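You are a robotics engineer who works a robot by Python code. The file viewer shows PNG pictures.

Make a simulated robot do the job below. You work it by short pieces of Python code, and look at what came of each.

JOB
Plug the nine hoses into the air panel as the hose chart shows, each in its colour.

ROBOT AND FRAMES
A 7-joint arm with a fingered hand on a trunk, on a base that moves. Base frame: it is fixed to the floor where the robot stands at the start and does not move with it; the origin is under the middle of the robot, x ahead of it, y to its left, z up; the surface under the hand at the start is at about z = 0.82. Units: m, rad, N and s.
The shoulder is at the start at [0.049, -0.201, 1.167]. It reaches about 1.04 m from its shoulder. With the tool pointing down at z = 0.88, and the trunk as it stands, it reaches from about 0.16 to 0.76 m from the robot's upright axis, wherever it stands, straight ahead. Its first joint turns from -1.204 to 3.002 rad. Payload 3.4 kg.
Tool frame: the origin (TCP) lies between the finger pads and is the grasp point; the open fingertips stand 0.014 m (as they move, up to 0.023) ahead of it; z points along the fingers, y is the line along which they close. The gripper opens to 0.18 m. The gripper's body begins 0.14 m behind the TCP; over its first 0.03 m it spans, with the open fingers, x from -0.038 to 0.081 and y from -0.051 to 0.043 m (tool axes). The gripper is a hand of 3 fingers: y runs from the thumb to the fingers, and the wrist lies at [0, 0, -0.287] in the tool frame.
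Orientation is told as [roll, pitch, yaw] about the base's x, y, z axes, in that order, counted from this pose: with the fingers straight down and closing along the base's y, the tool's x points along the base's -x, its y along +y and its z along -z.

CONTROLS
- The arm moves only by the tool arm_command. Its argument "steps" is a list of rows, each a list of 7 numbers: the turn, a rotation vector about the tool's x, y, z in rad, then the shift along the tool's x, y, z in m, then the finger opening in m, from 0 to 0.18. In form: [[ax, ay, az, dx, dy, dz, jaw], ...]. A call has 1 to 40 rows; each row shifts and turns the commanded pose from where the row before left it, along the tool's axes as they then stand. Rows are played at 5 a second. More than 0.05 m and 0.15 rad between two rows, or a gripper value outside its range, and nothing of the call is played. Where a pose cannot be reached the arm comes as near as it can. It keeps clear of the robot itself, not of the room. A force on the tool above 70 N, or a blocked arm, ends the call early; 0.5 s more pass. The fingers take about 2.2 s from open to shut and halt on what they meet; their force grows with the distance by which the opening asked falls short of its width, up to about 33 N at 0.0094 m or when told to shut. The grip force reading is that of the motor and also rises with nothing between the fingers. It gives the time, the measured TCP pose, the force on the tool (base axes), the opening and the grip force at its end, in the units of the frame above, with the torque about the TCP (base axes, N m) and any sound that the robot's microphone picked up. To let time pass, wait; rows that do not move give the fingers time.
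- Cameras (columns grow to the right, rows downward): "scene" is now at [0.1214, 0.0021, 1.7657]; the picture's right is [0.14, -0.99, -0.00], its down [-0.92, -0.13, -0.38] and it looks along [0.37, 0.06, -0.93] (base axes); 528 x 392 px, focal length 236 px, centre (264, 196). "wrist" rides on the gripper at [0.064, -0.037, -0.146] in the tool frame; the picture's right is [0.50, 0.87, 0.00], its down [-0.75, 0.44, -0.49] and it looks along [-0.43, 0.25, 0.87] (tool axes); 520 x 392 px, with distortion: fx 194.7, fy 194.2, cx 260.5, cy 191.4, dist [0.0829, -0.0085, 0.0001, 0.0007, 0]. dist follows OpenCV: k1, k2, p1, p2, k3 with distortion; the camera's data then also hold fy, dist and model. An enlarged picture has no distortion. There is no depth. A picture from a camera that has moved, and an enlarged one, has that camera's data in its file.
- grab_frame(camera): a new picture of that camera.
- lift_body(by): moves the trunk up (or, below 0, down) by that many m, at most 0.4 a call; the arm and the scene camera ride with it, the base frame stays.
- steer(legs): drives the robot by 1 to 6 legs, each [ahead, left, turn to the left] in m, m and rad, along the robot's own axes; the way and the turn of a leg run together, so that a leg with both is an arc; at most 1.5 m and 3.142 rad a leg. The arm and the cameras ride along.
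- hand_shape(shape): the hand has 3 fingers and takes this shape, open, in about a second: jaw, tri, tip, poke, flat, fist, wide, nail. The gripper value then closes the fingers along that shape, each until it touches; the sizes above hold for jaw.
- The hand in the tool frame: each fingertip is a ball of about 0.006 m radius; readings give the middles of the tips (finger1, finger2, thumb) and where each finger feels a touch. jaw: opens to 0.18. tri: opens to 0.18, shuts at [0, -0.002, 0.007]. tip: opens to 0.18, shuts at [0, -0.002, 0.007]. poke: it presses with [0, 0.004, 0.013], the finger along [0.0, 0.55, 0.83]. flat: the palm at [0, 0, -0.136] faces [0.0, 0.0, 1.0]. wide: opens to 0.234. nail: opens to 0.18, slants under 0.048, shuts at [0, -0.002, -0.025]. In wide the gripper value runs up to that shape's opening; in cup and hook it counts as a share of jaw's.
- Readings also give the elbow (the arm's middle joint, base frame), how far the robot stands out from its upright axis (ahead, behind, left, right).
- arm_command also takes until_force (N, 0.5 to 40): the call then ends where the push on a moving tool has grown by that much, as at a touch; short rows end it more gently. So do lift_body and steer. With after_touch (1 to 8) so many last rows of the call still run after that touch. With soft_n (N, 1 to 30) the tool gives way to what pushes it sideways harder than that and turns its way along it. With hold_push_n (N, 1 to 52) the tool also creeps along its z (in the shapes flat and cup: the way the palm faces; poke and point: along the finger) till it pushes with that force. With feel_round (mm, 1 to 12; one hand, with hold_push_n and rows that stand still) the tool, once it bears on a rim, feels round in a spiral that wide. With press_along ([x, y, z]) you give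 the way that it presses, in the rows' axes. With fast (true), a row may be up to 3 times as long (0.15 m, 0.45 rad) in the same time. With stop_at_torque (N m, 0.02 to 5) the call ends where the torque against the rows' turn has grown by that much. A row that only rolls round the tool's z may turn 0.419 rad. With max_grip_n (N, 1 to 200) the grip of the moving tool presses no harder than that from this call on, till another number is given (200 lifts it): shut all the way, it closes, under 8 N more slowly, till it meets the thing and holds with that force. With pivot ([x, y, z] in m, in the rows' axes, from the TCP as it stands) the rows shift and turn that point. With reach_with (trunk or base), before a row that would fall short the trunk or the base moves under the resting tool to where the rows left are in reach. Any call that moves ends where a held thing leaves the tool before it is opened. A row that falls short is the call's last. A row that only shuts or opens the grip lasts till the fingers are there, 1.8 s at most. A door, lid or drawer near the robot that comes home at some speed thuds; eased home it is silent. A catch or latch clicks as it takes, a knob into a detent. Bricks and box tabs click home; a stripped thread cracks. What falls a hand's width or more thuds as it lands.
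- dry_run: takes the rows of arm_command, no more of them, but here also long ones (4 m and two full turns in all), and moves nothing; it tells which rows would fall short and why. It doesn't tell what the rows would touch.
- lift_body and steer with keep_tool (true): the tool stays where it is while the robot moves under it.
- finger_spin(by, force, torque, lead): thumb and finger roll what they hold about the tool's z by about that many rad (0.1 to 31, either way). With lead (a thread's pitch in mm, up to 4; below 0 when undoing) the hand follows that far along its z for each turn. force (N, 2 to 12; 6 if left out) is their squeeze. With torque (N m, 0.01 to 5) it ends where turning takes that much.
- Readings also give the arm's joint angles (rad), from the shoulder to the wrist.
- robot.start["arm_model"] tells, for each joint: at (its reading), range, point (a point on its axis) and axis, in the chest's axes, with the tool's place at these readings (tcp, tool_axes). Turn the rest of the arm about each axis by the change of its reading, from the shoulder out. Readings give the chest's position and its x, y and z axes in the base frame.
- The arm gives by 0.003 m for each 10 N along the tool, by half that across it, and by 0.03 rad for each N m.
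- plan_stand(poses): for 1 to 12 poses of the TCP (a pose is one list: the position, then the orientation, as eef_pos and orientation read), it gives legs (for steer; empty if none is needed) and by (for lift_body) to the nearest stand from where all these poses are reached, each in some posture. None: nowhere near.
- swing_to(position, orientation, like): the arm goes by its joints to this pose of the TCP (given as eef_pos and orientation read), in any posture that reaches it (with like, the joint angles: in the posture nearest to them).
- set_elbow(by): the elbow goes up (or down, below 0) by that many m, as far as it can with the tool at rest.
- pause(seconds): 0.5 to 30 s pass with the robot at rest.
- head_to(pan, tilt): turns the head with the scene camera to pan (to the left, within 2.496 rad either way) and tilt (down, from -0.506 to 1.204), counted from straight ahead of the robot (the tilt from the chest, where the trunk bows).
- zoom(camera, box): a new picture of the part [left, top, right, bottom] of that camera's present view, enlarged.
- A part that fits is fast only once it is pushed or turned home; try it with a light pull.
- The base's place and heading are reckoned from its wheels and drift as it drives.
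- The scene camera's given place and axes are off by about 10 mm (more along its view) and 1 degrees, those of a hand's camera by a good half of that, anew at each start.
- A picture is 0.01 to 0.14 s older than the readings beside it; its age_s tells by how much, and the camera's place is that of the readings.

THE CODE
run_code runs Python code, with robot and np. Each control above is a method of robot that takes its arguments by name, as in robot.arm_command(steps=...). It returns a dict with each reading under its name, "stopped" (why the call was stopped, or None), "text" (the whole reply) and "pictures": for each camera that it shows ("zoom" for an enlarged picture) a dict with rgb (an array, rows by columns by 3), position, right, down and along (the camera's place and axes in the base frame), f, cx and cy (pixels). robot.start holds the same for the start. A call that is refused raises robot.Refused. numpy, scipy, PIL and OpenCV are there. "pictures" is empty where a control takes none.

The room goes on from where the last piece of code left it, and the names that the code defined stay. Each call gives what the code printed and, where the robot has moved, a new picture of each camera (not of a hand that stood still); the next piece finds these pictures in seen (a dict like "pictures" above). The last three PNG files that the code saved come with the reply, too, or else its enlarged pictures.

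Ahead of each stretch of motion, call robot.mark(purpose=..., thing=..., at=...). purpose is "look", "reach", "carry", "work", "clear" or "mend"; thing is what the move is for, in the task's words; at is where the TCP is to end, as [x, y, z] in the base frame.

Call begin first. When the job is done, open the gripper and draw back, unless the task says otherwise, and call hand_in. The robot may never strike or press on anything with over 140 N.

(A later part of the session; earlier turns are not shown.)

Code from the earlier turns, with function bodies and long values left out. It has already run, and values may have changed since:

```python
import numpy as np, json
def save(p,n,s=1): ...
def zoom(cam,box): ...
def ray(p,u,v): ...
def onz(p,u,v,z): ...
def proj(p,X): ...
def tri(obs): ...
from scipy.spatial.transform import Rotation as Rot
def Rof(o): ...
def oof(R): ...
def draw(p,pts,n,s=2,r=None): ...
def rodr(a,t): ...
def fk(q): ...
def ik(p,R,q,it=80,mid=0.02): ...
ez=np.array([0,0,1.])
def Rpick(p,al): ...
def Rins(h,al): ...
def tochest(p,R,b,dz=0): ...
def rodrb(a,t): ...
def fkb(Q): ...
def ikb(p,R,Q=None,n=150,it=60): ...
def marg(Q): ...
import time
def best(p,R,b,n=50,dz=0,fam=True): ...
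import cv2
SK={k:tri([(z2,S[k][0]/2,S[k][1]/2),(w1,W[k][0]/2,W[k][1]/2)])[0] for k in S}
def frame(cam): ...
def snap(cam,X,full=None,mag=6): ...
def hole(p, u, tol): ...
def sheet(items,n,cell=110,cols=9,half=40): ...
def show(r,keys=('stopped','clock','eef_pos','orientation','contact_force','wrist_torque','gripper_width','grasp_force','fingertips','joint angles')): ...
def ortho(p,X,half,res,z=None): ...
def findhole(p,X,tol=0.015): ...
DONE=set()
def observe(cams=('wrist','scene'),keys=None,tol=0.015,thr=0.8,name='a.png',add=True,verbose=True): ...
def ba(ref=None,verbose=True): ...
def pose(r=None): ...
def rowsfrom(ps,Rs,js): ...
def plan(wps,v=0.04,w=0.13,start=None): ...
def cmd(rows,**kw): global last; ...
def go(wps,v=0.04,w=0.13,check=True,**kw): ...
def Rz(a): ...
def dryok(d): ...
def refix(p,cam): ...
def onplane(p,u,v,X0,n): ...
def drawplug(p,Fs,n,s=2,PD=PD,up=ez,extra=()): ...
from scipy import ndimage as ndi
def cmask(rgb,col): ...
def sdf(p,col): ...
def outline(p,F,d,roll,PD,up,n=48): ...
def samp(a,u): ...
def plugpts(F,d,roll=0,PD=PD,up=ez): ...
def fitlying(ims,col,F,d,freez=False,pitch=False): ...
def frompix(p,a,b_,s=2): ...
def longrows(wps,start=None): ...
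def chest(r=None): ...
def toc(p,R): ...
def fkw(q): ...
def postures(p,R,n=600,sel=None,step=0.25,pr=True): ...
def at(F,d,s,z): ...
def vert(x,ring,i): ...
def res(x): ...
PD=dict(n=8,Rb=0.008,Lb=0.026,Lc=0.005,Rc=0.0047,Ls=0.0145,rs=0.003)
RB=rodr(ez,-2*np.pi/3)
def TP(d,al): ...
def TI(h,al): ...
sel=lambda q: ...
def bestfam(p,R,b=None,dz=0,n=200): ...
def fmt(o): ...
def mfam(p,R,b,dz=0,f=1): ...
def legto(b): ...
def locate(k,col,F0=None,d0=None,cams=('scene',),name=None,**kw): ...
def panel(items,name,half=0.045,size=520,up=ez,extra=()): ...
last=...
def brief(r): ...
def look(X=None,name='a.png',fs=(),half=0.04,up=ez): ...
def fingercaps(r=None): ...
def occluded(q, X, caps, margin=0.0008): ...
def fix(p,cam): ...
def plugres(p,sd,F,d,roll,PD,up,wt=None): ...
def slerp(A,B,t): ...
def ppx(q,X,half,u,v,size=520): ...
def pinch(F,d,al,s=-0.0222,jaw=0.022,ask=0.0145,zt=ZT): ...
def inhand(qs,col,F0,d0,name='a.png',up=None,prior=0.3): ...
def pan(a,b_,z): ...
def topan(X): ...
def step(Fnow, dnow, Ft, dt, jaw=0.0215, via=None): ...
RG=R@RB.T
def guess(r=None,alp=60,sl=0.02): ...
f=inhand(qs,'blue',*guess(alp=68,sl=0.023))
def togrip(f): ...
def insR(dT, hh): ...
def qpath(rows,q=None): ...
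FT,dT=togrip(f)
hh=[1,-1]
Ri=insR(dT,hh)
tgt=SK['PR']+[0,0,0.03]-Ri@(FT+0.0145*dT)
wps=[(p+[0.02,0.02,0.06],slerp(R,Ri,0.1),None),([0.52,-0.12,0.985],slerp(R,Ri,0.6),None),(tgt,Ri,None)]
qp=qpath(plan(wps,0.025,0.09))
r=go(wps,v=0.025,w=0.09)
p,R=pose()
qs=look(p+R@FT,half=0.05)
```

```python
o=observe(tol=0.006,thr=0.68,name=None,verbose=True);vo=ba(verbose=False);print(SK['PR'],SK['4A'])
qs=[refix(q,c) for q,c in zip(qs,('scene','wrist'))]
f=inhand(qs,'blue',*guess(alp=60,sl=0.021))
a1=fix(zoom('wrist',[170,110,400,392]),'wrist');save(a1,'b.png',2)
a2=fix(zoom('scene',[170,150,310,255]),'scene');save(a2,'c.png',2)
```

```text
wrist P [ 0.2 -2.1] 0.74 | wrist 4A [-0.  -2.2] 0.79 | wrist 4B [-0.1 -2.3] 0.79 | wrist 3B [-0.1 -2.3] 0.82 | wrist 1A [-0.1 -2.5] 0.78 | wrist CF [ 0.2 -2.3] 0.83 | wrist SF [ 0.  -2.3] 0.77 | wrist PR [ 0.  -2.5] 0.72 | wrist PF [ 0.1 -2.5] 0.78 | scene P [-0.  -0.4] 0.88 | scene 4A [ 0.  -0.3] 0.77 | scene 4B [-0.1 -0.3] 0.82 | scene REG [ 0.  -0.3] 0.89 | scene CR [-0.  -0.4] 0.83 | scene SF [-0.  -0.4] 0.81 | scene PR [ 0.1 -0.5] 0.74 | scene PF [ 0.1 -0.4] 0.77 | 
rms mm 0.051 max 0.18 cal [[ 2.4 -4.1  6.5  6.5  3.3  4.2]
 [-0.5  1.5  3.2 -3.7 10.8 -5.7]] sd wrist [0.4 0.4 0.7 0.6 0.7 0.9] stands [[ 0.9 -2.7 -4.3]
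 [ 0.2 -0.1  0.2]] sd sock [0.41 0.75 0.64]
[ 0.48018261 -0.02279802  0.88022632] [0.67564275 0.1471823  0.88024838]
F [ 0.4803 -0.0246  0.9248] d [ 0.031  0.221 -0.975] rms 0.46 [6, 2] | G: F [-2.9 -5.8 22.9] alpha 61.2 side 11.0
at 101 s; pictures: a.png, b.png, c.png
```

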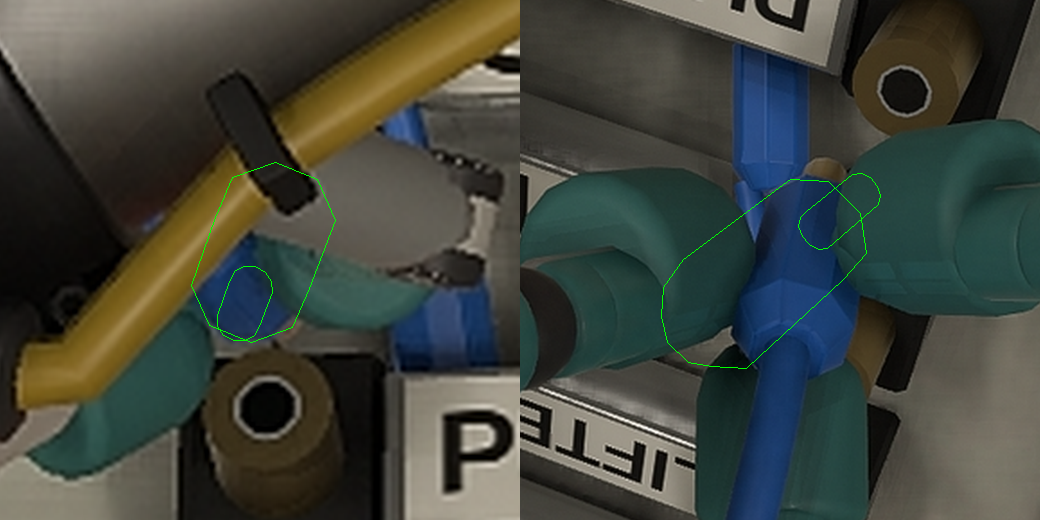

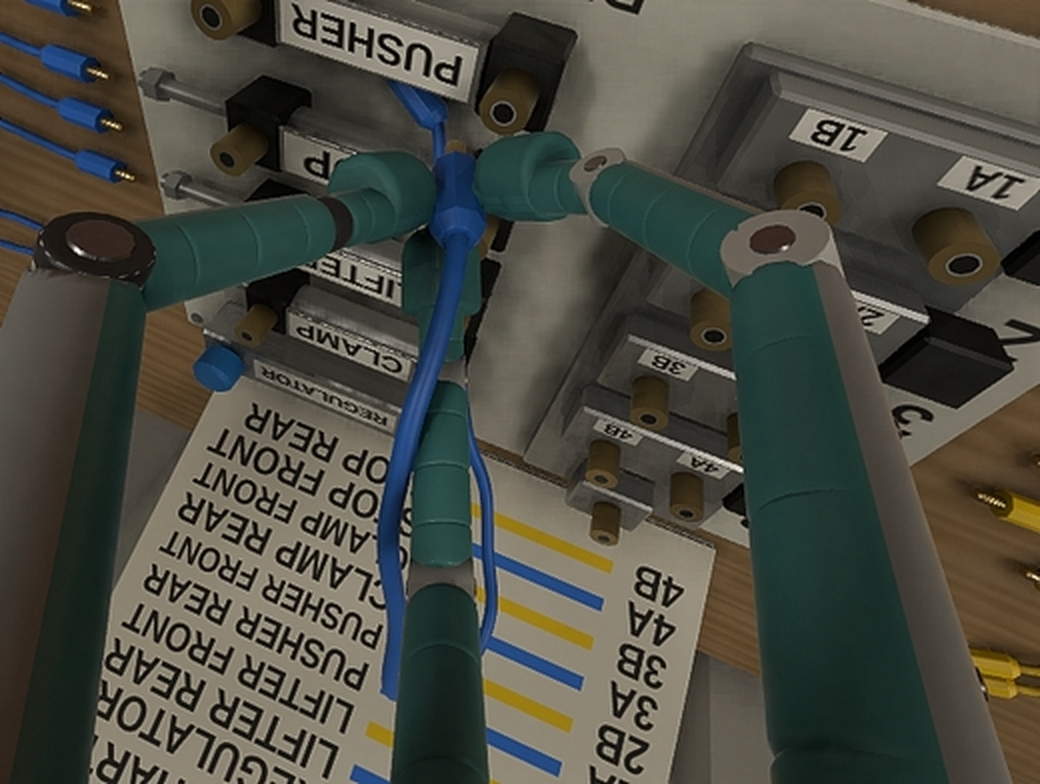

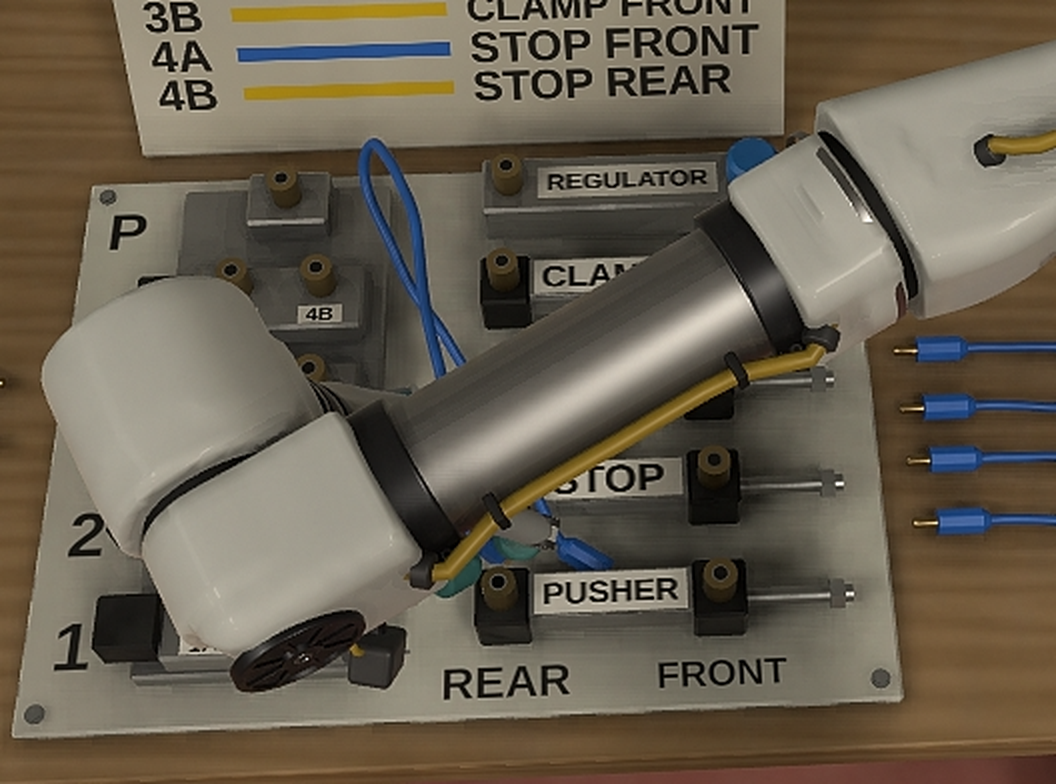

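```python
def prep(q,col):
    a=q['rgb'].astype(np.float32);m,teal=cmask(q['rgb'],col);m=ndi.binary_opening(m,iterations=1)
    teal=ndi.binary_closing(ndi.binary_opening(teal,iterations=2),iterations=3)&~m
    L=np.log(a+12);out=dict(q=q,m=cv2.GaussianBlur(m.astype(np.float32),(0,0),1.0),teal=ndi.binary_dilation(teal,iterations=2).astype(np.float32),G={})
    for sg in (3.0,1.6,0.9):
        b=cv2.GaussianBlur(L,(0,0),sg);gx=cv2.Sobel(b,-1,1,0)/8*sg*2.5;gy=cv2.Sobel(b,-1,0,1)/8*sg*2.5
        out['G'][sg]=np.stack([(gx*gx).mean(-1),(gx*gy).mean(-1),(gy*gy).mean(-1)],-1)
    return out
def _s(a,u):
    H,Wd=a.shape[:2];x=np.clip(u[...,0]-0.5,0,Wd-1.001);y=np.clip(u[...,1]-0.5,0,H-1.001);i=y.astype(int);j=x.astype(int);fy=y-i;fx=x-j
    if a.ndim==3: fy=fy[...,None];fx=fx[...,None]
    return a[i,j]*(1-fy)*(1-fx)+a[i+1,j]*fy*(1-fx)+a[i,j+1]*(1-fy)*fx+a[i+1,j+1]*fy*fx
def _model():
    t=-np.pi/2+np.pi/8+np.arange(8)*np.pi/4;c=np.c_[np.cos(t),np.sin(t)];tm=t+np.pi/8;cm=np.c_[np.cos(tm),np.sin(tm)]
    V=[np.c_[PD['Rb']*c,np.zeros(8)],np.c_[PD['Rb']*c,np.full(8,-PD['Lb'])],np.c_[PD['Rc']*c,np.full(8,-PD['Lb']-PD['Lc'])]]
    ns=np.c_[cm,np.zeros(8)];k=(PD['Rb']-PD['Rc'])*0.924/PD['Lc'];nc=np.c_[cm,np.full(8,-k)]/np.hypot(1,k);E=[]
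    for i in range(8):
        j=(i+1)%8;h_=(i-1)%8
        for A,B,n1,n2,n in ((V[0][i],V[0][j],ns[i],ez,3),(V[1][i],V[1][j],ns[i],nc[i],3),(V[2][i],V[2][j],nc[i],-ez,2),(V[0][i],V[1][i],ns[i],ns[h_],9),(V[1][i],V[2][i],nc[i],nc[h_],2)):
            for s in (np.arange(n)+0.5)/n: E.append((A+s*(B-A),(B-A)/np.linalg.norm(B-A),n1,n2))
    return [np.array(a) for a in zip(*E)]
EM=_model()
def _pj(q,X):
    d=X-q['position'];z=d@q['along'];return np.stack([q['cx']+q['f']*(d@q['right'])/z,q['cy']+q['f']*(d@q['down'])/z],-1)
def pscore(pr,Fs,Ds,ro,up,sg):
    q=pr['q'];a=np.cross(Ds,up);a/=np.linalg.norm(a,axis=1)[:,None];b=np.cross(a,Ds)
    A=np.stack([np.cos(ro)[:,None]*a+np.sin(ro)[:,None]*b,-np.sin(ro)[:,None]*a+np.cos(ro)[:,None]*b,Ds],1)
    X=Fs[:,None]+EM[0]@A;T=EM[1]@A;v=q['position']-X;v/=np.linalg.norm(v,axis=-1,keepdims=True)
    f1=((EM[2]@A)*v).sum(-1)>0.02;f2=((EM[3]@A)*v).sum(-1)>0.02;vis=f1|f2;sil=f1^f2
    u=_pj(q,X);tu=_pj(q,X+T*0.001)-u;ln=np.linalg.norm(tu,axis=-1);n=np.stack([-tu[...,1],tu[...,0]],-1)/(ln[...,None]+1e-9)
    ppm=q['f']/((Fs[0]-q['position'])@q['along'])/1000
    c=_pj(q,Fs-0.014*Ds)[:,None];n*=np.sign(((u-c)*n).sum(-1,keepdims=True))
    def edge(u,n,g0):
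        G=_s(pr['G'][sg],u);gn=G[...,0]*n[...,0]**2+2*G[...,1]*n[...,0]*n[...,1]+G[...,2]*n[...,1]**2;gt=G[...,0]+G[...,2]-gn
        g=np.sqrt(np.maximum(gn-2*gt,0));return g/(g+g0)
    def segd(u,P0,P1):
        e=P1-P0;s=np.clip(((u-P0[:,None])*e[:,None]).sum(-1)/((e*e).sum(-1)[:,None]+1e-9),0,1);return np.linalg.norm(u-P0[:,None]-s[...,None]*e[:,None],axis=-1)/ppm
    hose=segd(u,_pj(q,Fs-0.031*Ds),_pj(q,Fs-0.05*Ds))<3.4
    free=(1-_s(pr['teal'],u))*~hose*vis*np.minimum(1,ln/ppm+0.3)
    if 'occ' in pr: free=free*(1-_s(pr['occ'],u))
    off=max(0.5*ppm,sg*0.8);mi=_s(pr['m'],u-n*off*sil[...,None]);mo=_s(pr['m'],u+n*off)
    s=np.where(sil,edge(u,n,0.25)*1.2*mi-0.3+0.5*(mi-1)+0.35*mi*(1-mo)-0.15*mo,edge(u,n,0.05)*0.7*mi-0.2+0.7*(mi-1))
    tot=(s*free).sum(1)
    # stem outline where it shows beyond the body
    ua=_pj(q,Fs);ub=_pj(q,Fs+0.0140*Ds);e=ub-ua;e/=np.linalg.norm(e,axis=1)[:,None]+1e-9;w=np.c_[-e[:,1],e[:,0]];rs=PD['rs']*1000*ppm*0.96
    vv=Fs-q['position'];cs=np.abs((vv*Ds).sum(1))/np.linalg.norm(vv,axis=1);P=[];N=[]
    for s_ in (0.3,0.5,0.65,0.8,0.95):
        for sn in (-1,1): P.append(ua+s_*(ub-ua)+sn*rs*w);N.append(sn*w)
    for t_ in (-1.0,-0.5,0,0.5,1.0):
        P.append(ub+rs*(np.sin(t_)*w+np.cos(t_)*(cs*0.85+0.1)[:,None]*e));nn_=np.sin(t_)*w*cs[:,None]+np.cos(t_)*e;N.append(nn_/np.linalg.norm(nn_,axis=1)[:,None])
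    P=np.stack(P,1);N=np.stack(N,1);dl=P-ua[:,None];rb=PD['Rb']*1000*ppm
    beyond=(((dl*e[:,None]).sum(-1)/(rb*cs[:,None]+1e-6))**2+((dl*w[:,None]).sum(-1)/rb)**2)>1.1
    fr=(1-_s(pr['teal'],P))*beyond
    if 'occ' in pr: fr=fr*(1-_s(pr['occ'],P))
    return tot+(fr*(1.2*edge(P,N,0.15)-0.35-0.8*_s(pr['m'],P-N*off))).sum(1)
def edgefit(qs,col,F0,d0,up,sp=0.003,sa=0.25,balls=None,zfix=None,starts=5,N=260,seed=0):
    prs=[prep(q,col) for q in qs];a=np.cross(d0,up);a/=np.linalg.norm(a);b=np.cross(a,d0);C0=F0-0.018*d0;g=np.random.default_rng(seed)
    def unp(x):
        D=d0+x[:,3:4]*a+x[:,4:5]*b;D/=np.linalg.norm(D,axis=1)[:,None];return C0+x[:,:3]+0.018*D,D,x[:,5]
    def sc(x,sg):
        Fs,D,ro=unp(x);s=sum(pscore(pr,Fs,D,ro,up,sg if pr['q']['f']/np.linalg.norm(F0-pr['q']['position'])>2500 else max(0.9,{3.0:1.6,1.6:0.9,0.9:0.9}[sg])) for pr in prs)
        s=s-0.3*((x[:,:3]/sp)**2).sum(1)-0.3*((x[:,3:5]/sa)**2).sum(1)
        if balls is not None:
            for B in balls: s=s-0.8*((np.linalg.norm(np.cross(B-Fs,D),axis=1)-0.0122)/0.0015)**2
        if zfix is not None: s=s-2*((Fs[:,2]-0.022*D[:,2]-zfix)/0.001)**2
        return s
    x=g.normal(size=(6000,6))*np.r_[[sp*0.7]*3,sa,sa,0];x[:,5]=g.uniform(0,np.pi/4,len(x));s=np.concatenate([sc(x[i:i+1000],3.0) for i in range(0,len(x),1000)]);res=[]
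    for i in np.argsort(-s)[:starts]:
        mu=x[i];Cv=np.diag(np.r_[[0.001]*3,0.07,0.07,0.2]**2)
        for sg in (3.0,3.0,3.0,1.6,1.6,1.6,1.6,0.9,0.9,0.9,0.9):
            xs_=g.multivariate_normal(mu,Cv,N);xs_[0]=mu;s_=sc(xs_,sg);el=xs_[np.argsort(-s_)[:N//10]];Cv=0.3*Cv+0.9*np.cov(el.T)+0.3*np.outer(el.mean(0)-mu,el.mean(0)-mu);mu=el.mean(0)
        res.append((sc(mu[None],0.9)[0],mu))
    res.sort(key=lambda t:-t[0]);Fs,D,ro=unp(np.array([t[1] for t in res]))
    print('scores',[round(t[0],1) for t in res],'tip spread mm',(np.linalg.norm((Fs+0.0145*D)-(Fs[0]+0.0145*D[0]),axis=1)*1000).round(1),'ang',np.degrees(np.arccos(np.clip(D@D[0],-1,1))).round(1))
    return Fs[0],D[0],ro[0]
def held(col,alp=62,sl=0.021,init=None,cams=('scene','wrist'),use=None,name='a.png',sa=0.25):
    p,R=pose();RG=R@RB.T;F0,d0=init or guess(alp=alp,sl=sl)
    qs=[fix(snap(c,F0-0.008*d0,mag=6 if c=='scene' else 4),c) for c in cams];up=-RG[:,1]
    balls=[p+R@np.array(t) for t in last['fingertips']]
    f=edgefit([q for q,c in zip(qs,cams) if use is None or c in use],col,F0,d0,up,balls=balls,sa=sa);dG=RG.T@f[1]
    print('F',f[0].round(4),'d',f[1].round(3),'tilt from down',np.degrees(np.arccos(-f[1][2])).round(1),'| G: F',(RG.T@(f[0]-p)*1000).round(1),'alpha',np.degrees(np.arctan2(dG[2],-dG[1])).round(1),'side',np.degrees(np.arcsin(dG[0])).round(1),'ball dist',[round(1000*np.linalg.norm(np.cross(B-f[0],f[1])),1) for B in balls],'ball s',[round(1000*(B-f[0])@f[1],1) for B in balls])
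    if name: panel([(q,[f],f[0]-0.01*f[1]) for q in qs],name,half=0.03,up=up)
    return f
t=time.time();last=robot.pause(seconds=0.5);brief(last);f=held('blue',use=('wrist',));print(time.time()-t)
```

```text
p [0.4808, -0.0205, 0.9483] F [0.9, -0.4, -0.2] T [-0.02, -0.01, -0.01] w 0.0164 g 8.7
  tipsG [[-0.3, -16.2, 5.8], [5.6, 6.5, 5.8], [-8.0, 4.0, 5.9]]
  > mean force: [-0.28, -0.05, -0.47]
  touchG [[-0.5, -12.0, 7.2], [3.6, 1.8, 5.3], [-5.2, 1.6, 4.7]]
scores [np.float64(20.4), np.float64(20.2), np.float64(20.0), np.float64(20.0), np.float64(19.9)] tip spread mm [0.  0.1 0.  0.1 0.1] ang [0.  0.1 0.  0.1 0. ]
F [ 0.481  -0.0276  0.9229] d [ 0.026 -0.345 -0.938] tilt from down 20.2 | G: F [-4.5 -4.3 25.7] alpha 84.6 side -12.3 ball dist [np.float64(13.7), np.float64(10.4), np.float64(10.0)] ball s [np.float64(-19.1), np.float64(-22.5), np.float64(-19.3)]
11.723437070846558
at 104 s; pictures: scene, wrist, a.png
```

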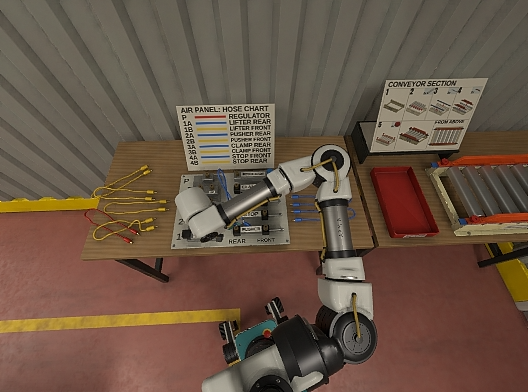

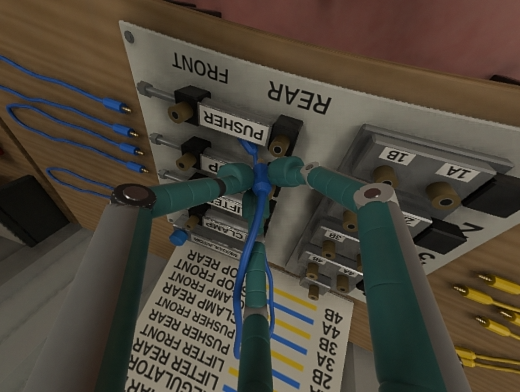

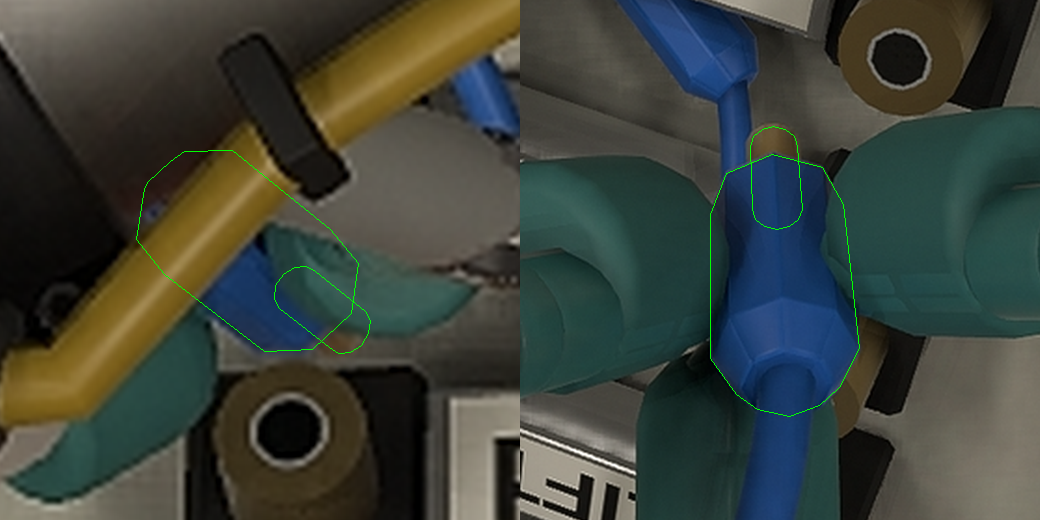

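```python
def align(f,k,hgt,frac=1.0):
    p,R=pose();FT,dT=togrip(f);ax_=np.cross(f[1],-ez);s=np.linalg.norm(ax_);R2=rodr(ax_/s,frac*np.arcsin(s))@R
    return SK[k]+[0,0,hgt]-R2@(FT+0.0145*dT),R2,(FT,dT)
T,R2,gr=align(f,'PR',0.008)
r=go([(T,R2,None)],v=0.015,w=0.09);brief(r)
def cur(gr): 
    p,R=pose();return p+R@gr[0],R@gr[1]
f=held('blue',init=cur(gr),use=('wrist',),sa=0.15)
print('tip - socket mm',((f[0]+0.0145*f[1]-SK['PR'])*1000).round(1))
```

```text
went 4 rows; err mm [0.2 0.4 1.7] deg [ 0.1 -0.3  0. ] F [-0.4, 0.0, -0.8] stop None q [1.936, 0.717, -1.716, 2.388, 1.497, -1.489, 0.803]
  p [0.4808, -0.0245, 0.9307] F [-0.4, 0.0, -0.8] T [-0.03, 0.02, 0.01] w 0.0164 g 8.3
  tipsG [[0.5, -15.4, 6.4], [5.6, 6.5, 5.8], [-8.0, 4.0, 5.9]]
  touchG [[0.2, -11.6, 6.7], [4.7, 2.3, 5.2], [-5.3, 2.2, 6.4]]
scores [np.float64(28.3), np.float64(28.3), np.float64(28.2), np.float64(27.1), np.float64(26.8)] tip spread mm [0.  0.1 0.  0.2 0.3] ang [0.  0.1 0.1 0.2 0.2]
F [ 0.4795 -0.0212  0.901 ] d [-0.037 -0.027 -0.999] tilt from down 2.6 | G: F [-4.9 -5.9 28.9] alpha 84.4 side -14.6 ball dist [np.float64(11.6), np.float64(10.9), np.float64(11.8)] ball s [np.float64(-22.1), np.float64(-26.1), np.float64(-22.3)]
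tip - socket mm [-1.2  1.2  6.3]
at 108 s; pictures: scene, wrist, a.png
```

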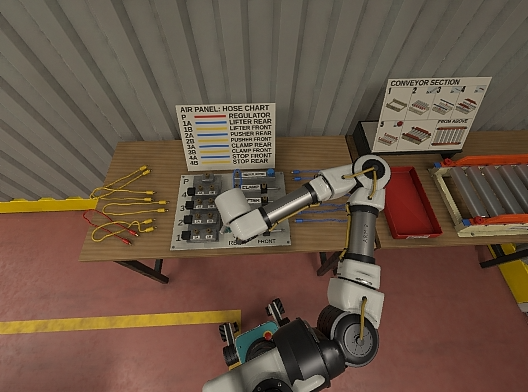

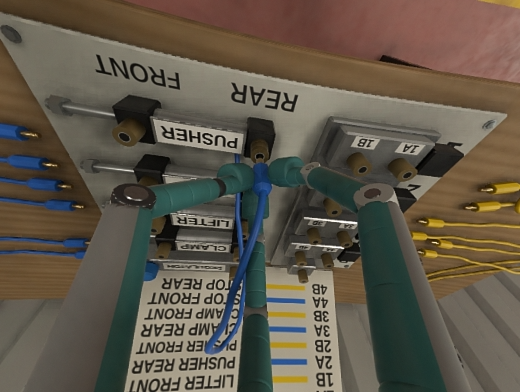

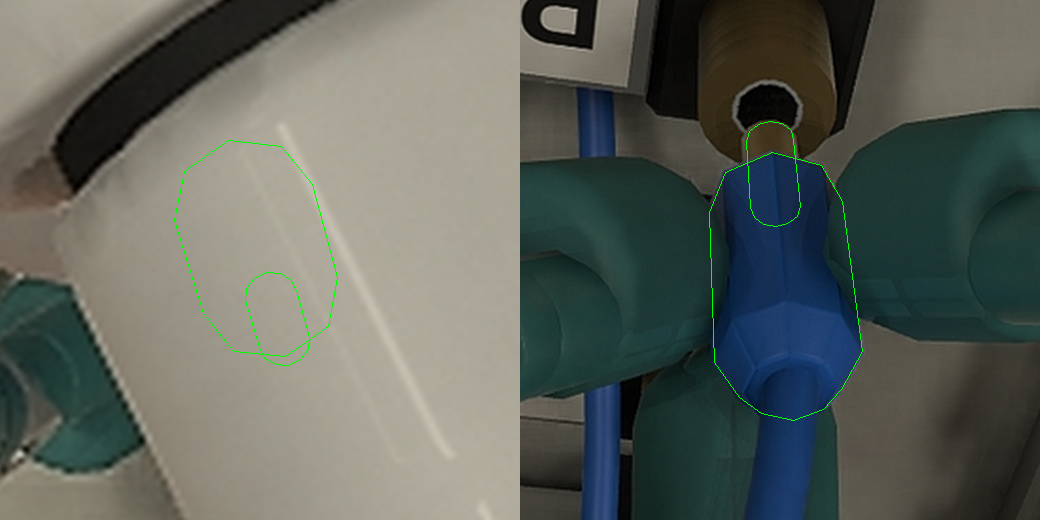

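```python
def sockoff(k):
    o=observe(cams=('wrist',),tol=0.005,thr=0.66,name=None,verbose=False,add=False)
    if not o: print('no sockets seen');return np.zeros(3)
    E=np.array([o[a]-SK[a[1]] for a in o]);w=np.array([1/(0.03+np.linalg.norm(SK[a[1]]-SK[k]))**2 for a in o]);med=np.median(E,0);ok=np.linalg.norm(E-med,axis=1)<0.0012
    if not ok.any(): ok[:]=True
    e=(E[ok]*w[ok,None]).sum(0)/w[ok].sum();print('socket offset mm',(e*1000).round(1),[a[1] for a in o]);return e
e=sockoff('PR');p,R=pose();tip=f[0]+0.0145*f[1]
corr=(SK['PR']+e-tip)*[1,1,0]+[-0.0006,0,0];print(corr)
robot.mark(purpose='work',thing='blue hose into PUSHER REAR',at=(p+corr-[0,0,0.021]).tolist())
r=go([(p+corr-[0,0,0.002],R,None)],v=0.004,check=False)
p1,_=pose()
r=go([(p+corr-[0,0,0.024],R,None)],v=0.0015,until_force=4.0,check=False);brief(r)
print('depth mm',(SK['PR'][2]-(tip[2]+pose()[0][2]-p[2]))*1000)
gr=togrip(f) if False else (R.T@(f[0]-p),R.T@f[1])
f=held('blue',init=cur(gr),use=('wrist',),cams=('wrist',),sa=0.15);print('tip - socket mm',((f[0]+0.0145*f[1]-SK['PR']-e)*1000).round(1))
```

```text
socket offset mm [-1.1  0.5  0. ] ['P', '4A', '2B', '1A', '1B', 'CF', 'PF']
[-0.00055458 -0.00065887  0.        ]
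went 1 rows; err mm [-1.5  0.4 -0.8] deg [-0.1  0.  -0. ] F [0.9, -1.0, -0.8] stop None q [1.932, 0.721, -1.717, 2.395, 1.489, -1.485, 0.806]
went 15 rows; err mm [-0.1 -1.  14.2] deg [-0.1  0.  -0.1] F [0.6, -0.4, 1.5] stop stopped in row 9: the force on the tool changed by as much as was asked; the commanded pose now lies on the row's line, as far along as the tool got q [1.913, 0.723, -1.728, 2.396, 1.463, -1.48, 0.808]
  p [0.4801, -0.0262, 0.9209] F [0.6, -0.4, 1.5] T [-0.02, 0.05, 0.03] w 0.0159 g 12.1
  tipsG [[1.5, -16.1, 6.6], [5.6, 6.5, 5.8], [-6.6, 4.0, 4.7]]
  touchG [[1.2, -12.1, 5.8], [3.3, 3.2, 5.3], [-4.5, 1.4, 5.4]]
  > stopped in row 9: the force on the tool changed by as much as was asked; the commanded pose now lies on the row's line, as far along as the tool got
depth mm 3.4967454226486616
scores [np.float64(23.3), np.float64(23.3), np.float64(23.0), np.float64(23.0), np.float64(22.9)] tip spread mm [0.  0.1 0.3 0.1 0.4] ang [0.  0.1 0.2 0.1 0.3]
F [ 0.48   -0.0234  0.8918] d [-0.046 -0.06  -0.997] tilt from down 4.3 | G: F [-4.3 -4.7 28.5] alpha 85.5 side -16.4 ball dist [np.float64(13.1), np.float64(9.8), np.float64(11.3)] ball s [np.float64(-21.8), np.float64(-25.4), np.float64(-22.8)]
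tip - socket mm [ 0.3 -2.  -2.9]
at 115 s; pictures: scene, wrist, a.png
```

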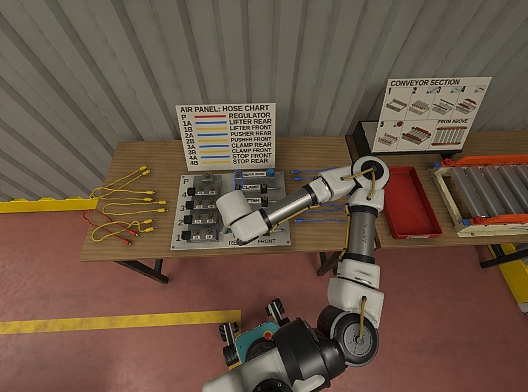

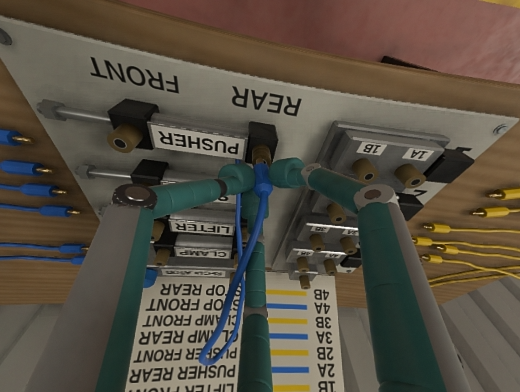

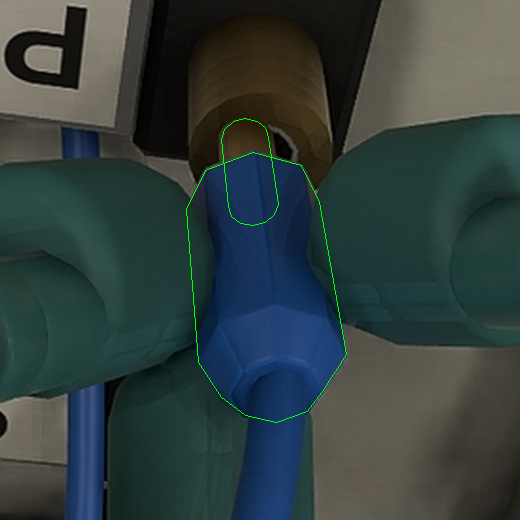

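```python
p,R=pose();gr=togrip(f)
corr=np.array([0.0011,0.0022,0])
r=cmd(rowsfrom([p,p+[0,0,0.0015],p+corr+[0,0,0.0015],p+corr+[0,0,0.0015]],[R]*4,[0,0,0,0]));print((pose()[0]-p)*1000)
p1,_=pose();c2=np.clip((p+corr-p1)*[1,1,0],-0.0015,0.0015)
r=go([(p1+c2*0.7-[0,0,0.001],R,None),(p1+c2*0.7-[0,0,0.016],R,None)],v=0.0015,until_force=4.0,check=False);brief(r);print((pose()[0]-p)*1000)
q=fix(snap('wrist',SK['PR']+[0,0,0.012],mag=4),'wrist');panel([(q,[],SK['PR']+[0,0,0.012])],'a.png',half=0.025,size=700)
```

```text
[ 1.3  2.9 -1.1]
went 11 rows; err mm [ 0.8 -0.4 10.3] deg [0. 0. 0.] F [-0.9, -0.9, -1.5] stop stopped in row 8: the force on the tool changed by as much as was asked; the commanded pose now lies on the row's line, as far along as the tool got q [1.901, 0.721, -1.733, 2.391, 1.449, -1.478, 0.806]
  p [0.4821, -0.0242, 0.9141] F [-0.9, -0.9, -1.5] T [-0.02, 0.04, -0.02] w 0.0153 g 12.0
  tipsG [[2.6, -14.9, 6.0], [4.7, 6.2, 5.4], [-7.6, 4.7, 4.1]]
  touchG [[0.7, -12.0, 5.8], [3.0, 3.0, 4.8], [-2.9, 1.7, 5.5]]
  > stopped in row 8: the force on the tool changed by as much as was asked; the commanded pose now lies on the row's line, as far along as the tool got
[ 2.   2.  -6.8]
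at 118 s; pictures: scene, wrist, a.png
```

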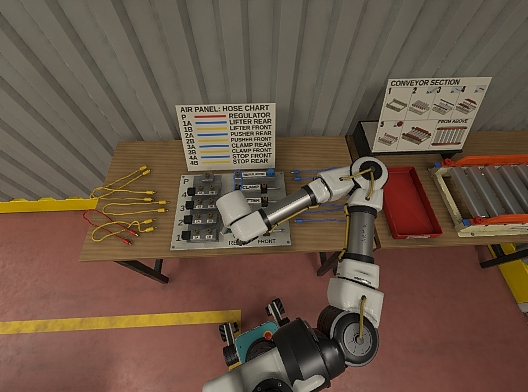

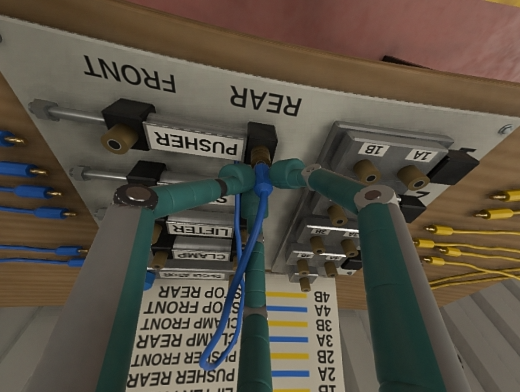

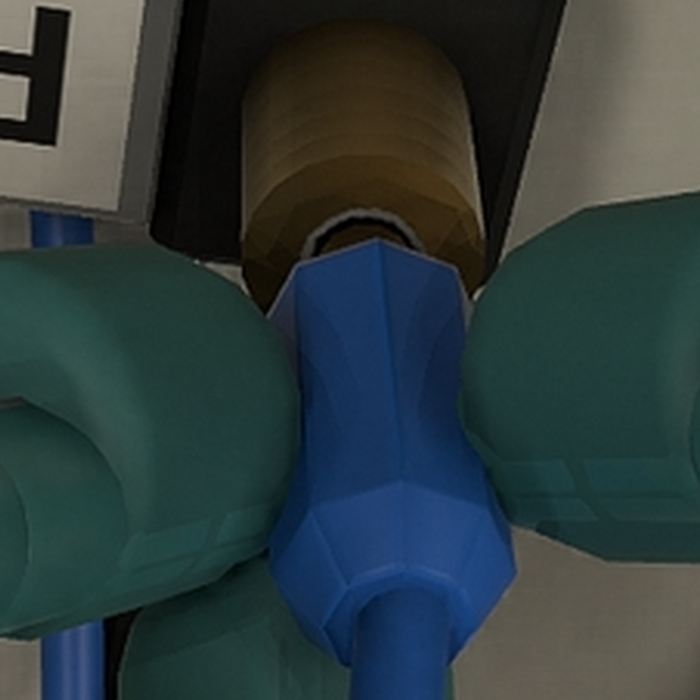

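```python
p1,R=pose()
r=go([(p1-[0,0,0.012],R,None)],v=0.0015,until_force=14.0,check=False);brief(r);print((pose()[0]-p)*1000)
f=held('blue',init=cur(gr),use=('wrist',),cams=('wrist',),sa=0.15);print('F - socket mm',((f[0]-SK['PR']-e)*1000).round(1))
```

```text
went 9 rows; err mm [-1.8  0.1  7.3] deg [-0.3  0.3  0.1] F [-0.6, -1.9, 13.0] stop None q [1.887, 0.723, -1.742, 2.395, 1.422, -1.473, 0.812]
  p [0.4803, -0.0241, 0.9094] F [-0.6, -1.9, 13.0] T [0.03, 0.03, 0.02] w 0.014 g 11.9
  tipsG [[3.8, -15.0, 7.0], [5.5, 6.9, 5.7], [-7.6, 4.7, 4.1]]
  touchG [[2.5, -11.7, 7.4], [3.7, 2.4, 5.5], [-3.1, 1.9, 5.6]]
[  0.2   2.1 -11.5]
scores [np.float64(20.3), np.float64(20.3), np.float64(20.0), np.float64(20.0), np.float64(19.8)] tip spread mm [0.  0.1 0.6 0.4 0.7] ang [0.  0.1 0.1 0.2 0.2]
F [ 0.4802 -0.0212  0.8844] d [-0.028 -0.031 -0.999] tilt from down 2.4 | G: F [-3.5 -4.5 24.6] alpha 84.9 side -14.9 ball dist [np.float64(12.4), np.float64(10.3), np.float64(11.9)] ball s [np.float64(-17.9), np.float64(-21.4), np.float64(-19.4)]
F - socket mm [1.1 1.1 4.1]
at 120 s; pictures: scene, wrist, a.png
```

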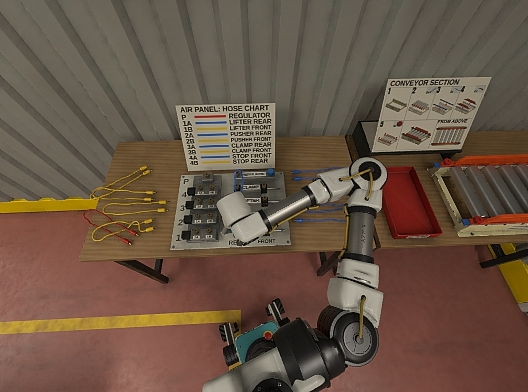

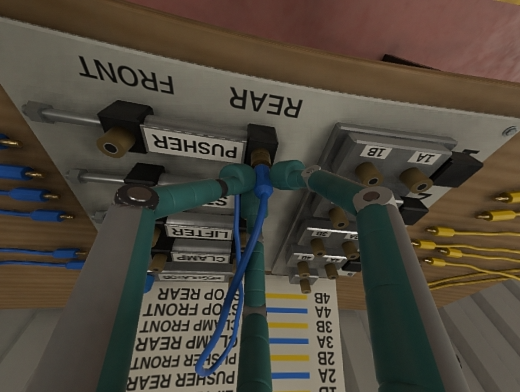

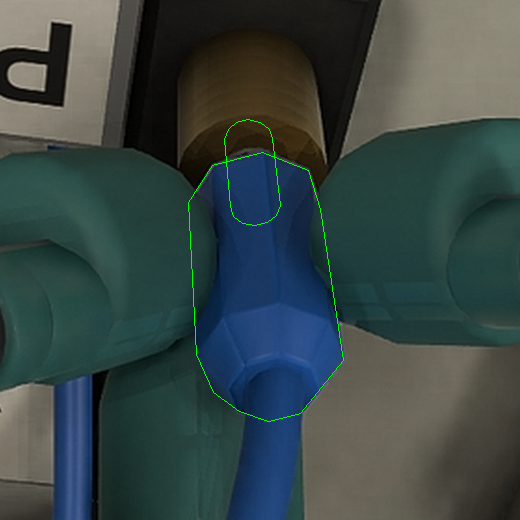

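```python
p1,R=pose();gr=togrip(f)
r=go([(p1-[0,0,0.005],R,None)],v=0.001,until_force=12.0,check=False);print(r['text']);print((pose()[0]-p)*1000)
f=held('blue',init=cur(gr),use=('wrist',),cams=('wrist',),sa=0.15);print('F - socket mm',((f[0]-SK['PR']-e)*1000).round(1))
```

```text
went 6 rows; err mm [ 0.  -1.8  0.2] deg [0. 0. 0.] F [-1.1, -2.9, 15.1] stop None q [1.878, 0.719, -1.747, 2.395, 1.408, -1.471, 0.815]
clock: 121.2
eef_pos: [0.4803, -0.0259, 0.9046]
orientation: [0.146, -0.187, -0.313]
contact_force: [-1.1, -2.9, 15.1]
wrist_torque: [0.0, 0.03, 0.05]
gripper_width: 0.0141
grasp_force: 11.9
shape: jaw
fingertips: [[0.0107, 0.0112, 0.0061], [-0.0079, 0.0006, 0.0061], [-0.0003, -0.0089, 0.0041]]
touch: [[0.0081, 0.0078, 0.006], [-0.0056, 0.0, 0.0056], [0.0, -0.005, 0.0053]]
joint angles: [1.878, 0.719, -1.747, 2.395, 1.408, -1.471, 0.815]
elbow: [0.4957, -0.4015, 1.2177]
joints allow a turn about the tool's z of: [2.269, -3.84]
trunk travel left (down, up): [-0.268, 0.275]
robot x, y, heading: [0.0009, -0.1458, 0.406]
stands out: [0.538, 0.289, 0.264, 0.508]
chest position: [0.0301, -0.1374, 1.1613]
chest axes: [[0.9143, 0.3911, -0.105], [-0.3929, 0.9196, 0.0041], [0.0981, 0.0375, 0.9945]]
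head pan, tilt: [-0.4, 1.052]
heard: snap
[  0.2   0.3 -16.3]
scores [np.float64(20.1), np.float64(20.1), np.float64(20.1), np.float64(20.1), np.float64(20.1)] tip spread mm [0.  0.1 0.  0.1 0.2] ang [0.  0.1 0.  0.  0.1]
F [ 0.4809 -0.0215  0.8806] d [-0.012 -0.029 -1.   ] tilt from down 1.8 | G: F [-1.8 -5.  23.8] alpha 85.5 side -14.1 ball dist [np.float64(11.4), np.float64(10.3), np.float64(13.4)] ball s [np.float64(-17.9), np.float64(-19.5), np.float64(-18.4)]
F - socket mm [1.9 0.8 0.4]
at 121 s; pictures: scene, wrist, a.png
```

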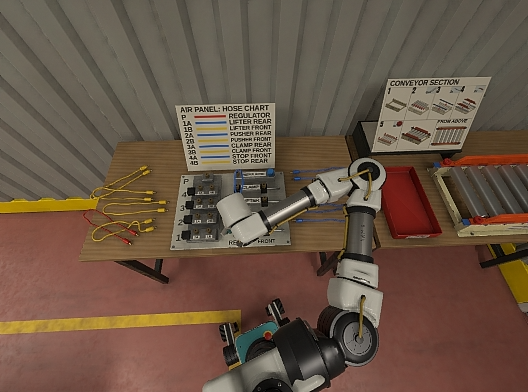

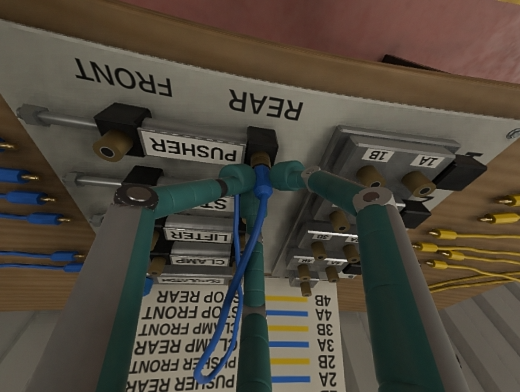

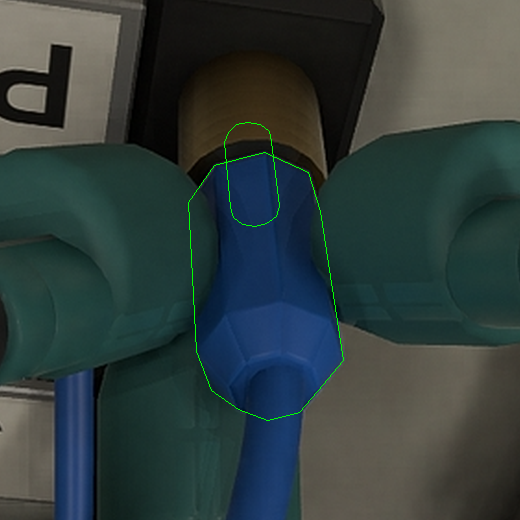

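```python
p,R=pose();RG=R@RB.T
r=go([(p+[0,0.001,0.0055],R,None)],v=0.003,check=False);brief(r)
p1,_=pose()
DONE.add('PR')
hd=RG[:,1]*[1,1,0];hd/=np.linalg.norm(hd);print(hd,(p1-p)*1000)
if r['contact_force'][2]>-2.5:
    r=go([(p1+[0,0,0.0015],R,None)],v=0.001,until_force=3,check=False);brief(r)
```

```text
went 2 rows; err mm [ 1.  -1.4 -6.2] deg [ 0.2 -0.2  0. ] F [0.0, -2.2, 6.8] stop None q [1.88, 0.719, -1.744, 2.393, 1.415, -1.473, 0.815]
  p [0.4813, -0.0263, 0.9039] F [0.0, -2.2, 6.8] T [0.05, 0.01, 0.04] w 0.014 g 12.2
  tipsG [[4.3, -14.9, 6.1], [4.5, 6.5, 6.1], [-7.6, 4.7, 4.1]]
  touchG [[2.6, -10.9, 7.3], [2.1, 3.5, 4.9], [-3.6, 1.7, 5.2]]
[ 0.67283371 -0.73979375  0.        ] [ 1.  -0.4 -0.7]
went 2 rows; err mm [ 0.1  0.3 -1.1] deg [ 0.3 -0.3  0.1] F [-0.7, -2.3, 3.0] stop None q [1.88, 0.717, -1.744, 2.393, 1.421, -1.475, 0.815]
  p [0.4814, -0.026, 0.9043] F [-0.7, -2.3, 3.0] T [-0.01, 0.04, -0.03] w 0.014 g 11.8
  tipsG [[3.1, -14.3, 6.9], [4.5, 6.5, 6.1], [-7.6, 4.7, 4.1]]
  touchG [[2.5, -10.6, 7.2], [2.0, 4.1, 5.2], [-4.4, 2.5, 5.3]]
at 123 s; pictures: scene, wrist
```

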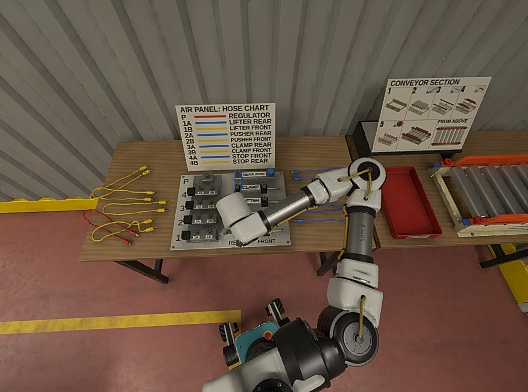

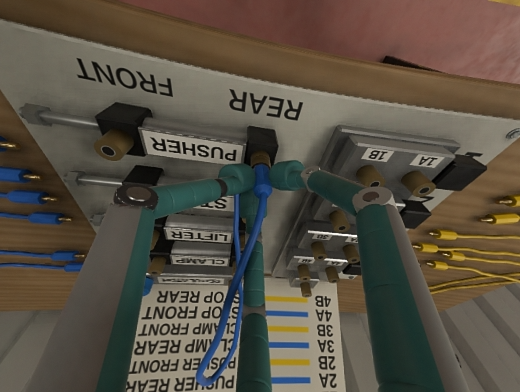

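```python
p1,R=pose()
r=go([(p1+[0,0,0.006],R,None)],v=0.0015,until_force=7,check=False);brief(r)
p2,_=pose();print('rose',(p2-p1)*1000)
if r['contact_force'][2]<-1.5:
    robot.mark(purpose='clear',thing='blue hose',at=(p2-0.05*hd+[0,0,0.07]).tolist())
    r=cmd(rowsfrom([p2,p2],[R,R],[0,0.034]))
    r=go([(p2+[0,0,0.022]-0.002*hd,R,None),(p2-0.05*hd+[0,0,0.07],R,None)],v=0.02);brief(r)
a1=fix(zoom('wrist',[130,60,390,392]),'wrist');save(a1,'a.png',2)
a2=fix(zoom('scene',[170,150,310,255]),'scene');save(a2,'b.png',2)
```

```text
went 5 rows; err mm [-1.4  0.9 -4.1] deg [0.  0.1 0. ] F [0.8, -1.5, -2.9] stop stopped in row 5: the force on the tool changed by as much as was asked; the commanded pose now lies on the row's line, as far along as the tool got q [1.881, 0.717, -1.738, 2.395, 1.422, -1.478, 0.817]
  p [0.48, -0.0251, 0.9062] F [0.8, -1.5, -2.9] T [0.0, 0.02, -0.02] w 0.0122 g 11.9
  tipsG [[3.1, -14.3, 6.9], [3.7, 7.2, 5.8], [-7.4, 5.1, 6.0]]
  touchG [[1.7, -10.5, 6.9], [0.7, 4.1, 6.5], [-3.8, 2.3, 5.6]]
  > stopped in row 5: the force on the tool changed by as much as was asked; the commanded pose now lies on the row's line, as far along as the tool got
rose [-1.4  0.9  1.9]
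went 5 rows; err mm [-1.5 -1.5  0.7] deg [ 0.1 -0.1 -0. ] F [0.2, -0.3, -0.5] stop None q [1.965, 0.593, -1.62, 2.36, 1.604, -1.543, 0.894]
  p [0.4449, 0.0104, 0.9769] F [0.2, -0.3, -0.5] T [0.02, -0.02, -0.03] w 0.0351 g 0.1
  tipsG [[0.7, -23.0, 6.2], [20.9, 12.5, 7.0], [-20.3, 12.1, 7.0]]
at 127 s; pictures: scene, wrist, a.png, b.png
```

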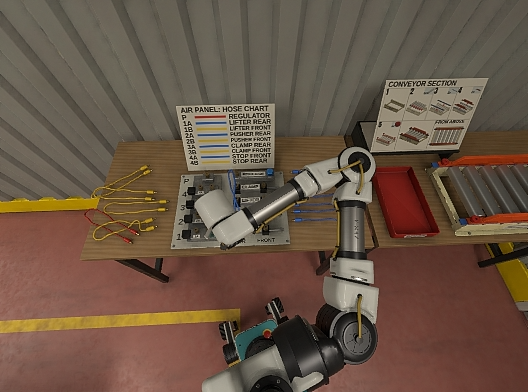

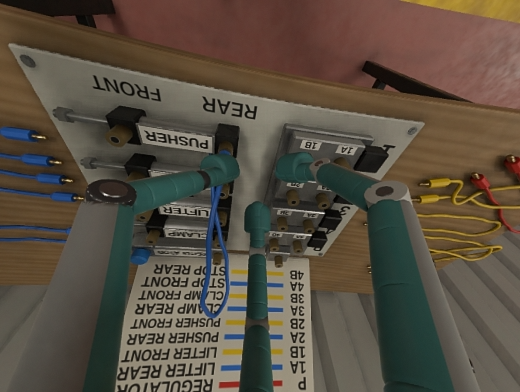

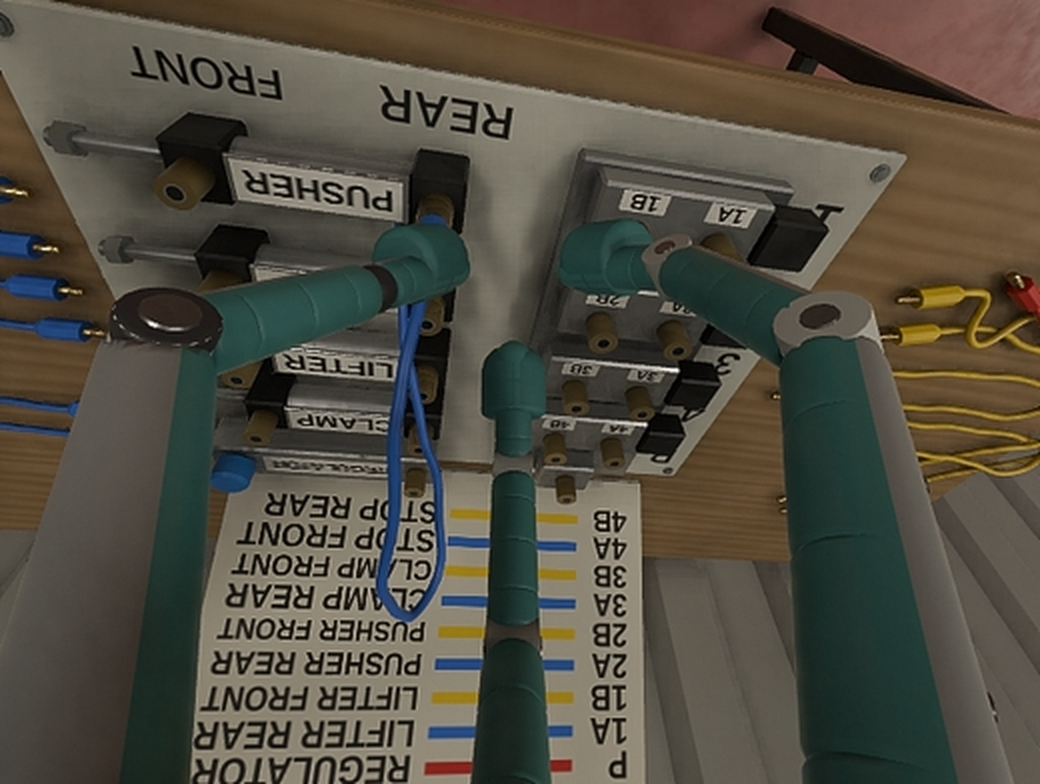

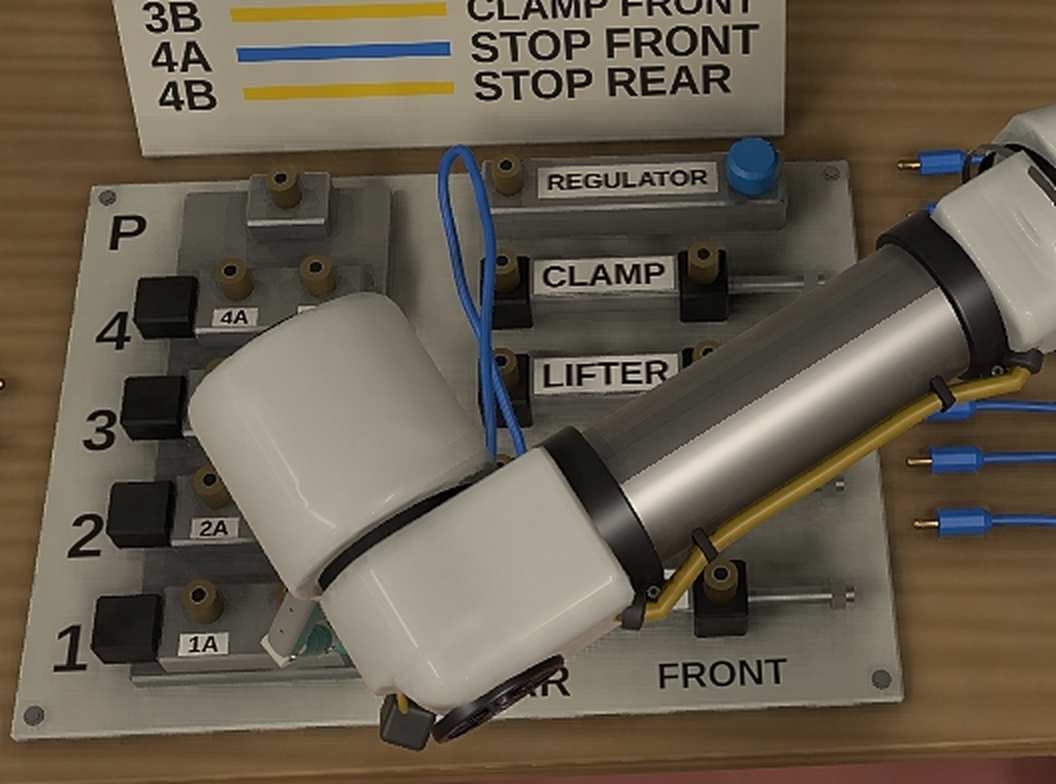

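```python
def carve(qs,col,lo,hi,res=0.002,dil=1):
    g=[np.arange(a,b_,res) for a,b_ in zip(lo,hi)];P=np.stack(np.meshgrid(*g,indexing='ij'),-1).reshape(-1,3)
    for q in qs:
        m=ndi.binary_opening(cmask(q['rgb'],col)[0]);m=ndi.binary_dilation(m,iterations=dil) if dil else m
        u=_pj(q,P);ok=(u[:,0]>0)&(u[:,0]<m.shape[1]-1)&(u[:,1]>0)&(u[:,1]<m.shape[0]-1)&((P-q['position'])@q['along']>0.02)
        P=P[ok];u=u[ok];P=P[m[u[:,1].astype(int),u[:,0].astype(int)]]
    return P
import matplotlib;matplotlib.use('Agg');import matplotlib.pyplot as plt
def plot3(P,name='a.png',extra=()):
    fig,ax=plt.subplots(1,3,figsize=(15,6));S_=np.array([SK[k] for k in SK])
    for a_,(i,j) in zip(ax,((1,0),(0,2),(1,2))):
        a_.scatter(P[:,i],P[:,j],c=P[:,3-i-j],s=3,cmap='jet');a_.plot(S_[:,i],S_[:,j],'k+');a_.set_aspect('equal');a_.grid();a_.set_xlabel('xyz'[i]);a_.set_ylabel('xyz'[j])
        for E in extra: a_.plot(np.array(E)[:,i],np.array(E)[:,j],'m.-')
        if i==1: a_.invert_xaxis()
    plt.tight_layout();plt.savefig(name,dpi=75);plt.close()
s1=fix(zoom('scene',[200,155,288,245]),'scene');w1_=fix(zoom('wrist',[170,130,290,330]),'wrist')
P=carve([s1,w1_],'blue',[0.44,-0.12,0.82],[0.78,0.08,1.12]);print(len(P));plot3(P)
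save(w1_,'b.png',2)
```

```text
Traceback (most recent call last):
  File "code76", line 9, in <module>
    import matplotlib;matplotlib.use('Agg');import matplotlib.pyplot as plt
    ^^^^^^^^^^^^^^^^^
ModuleNotFoundError: No module named 'matplotlib'
at 127 s; pictures: none, as the robot has not moved
```

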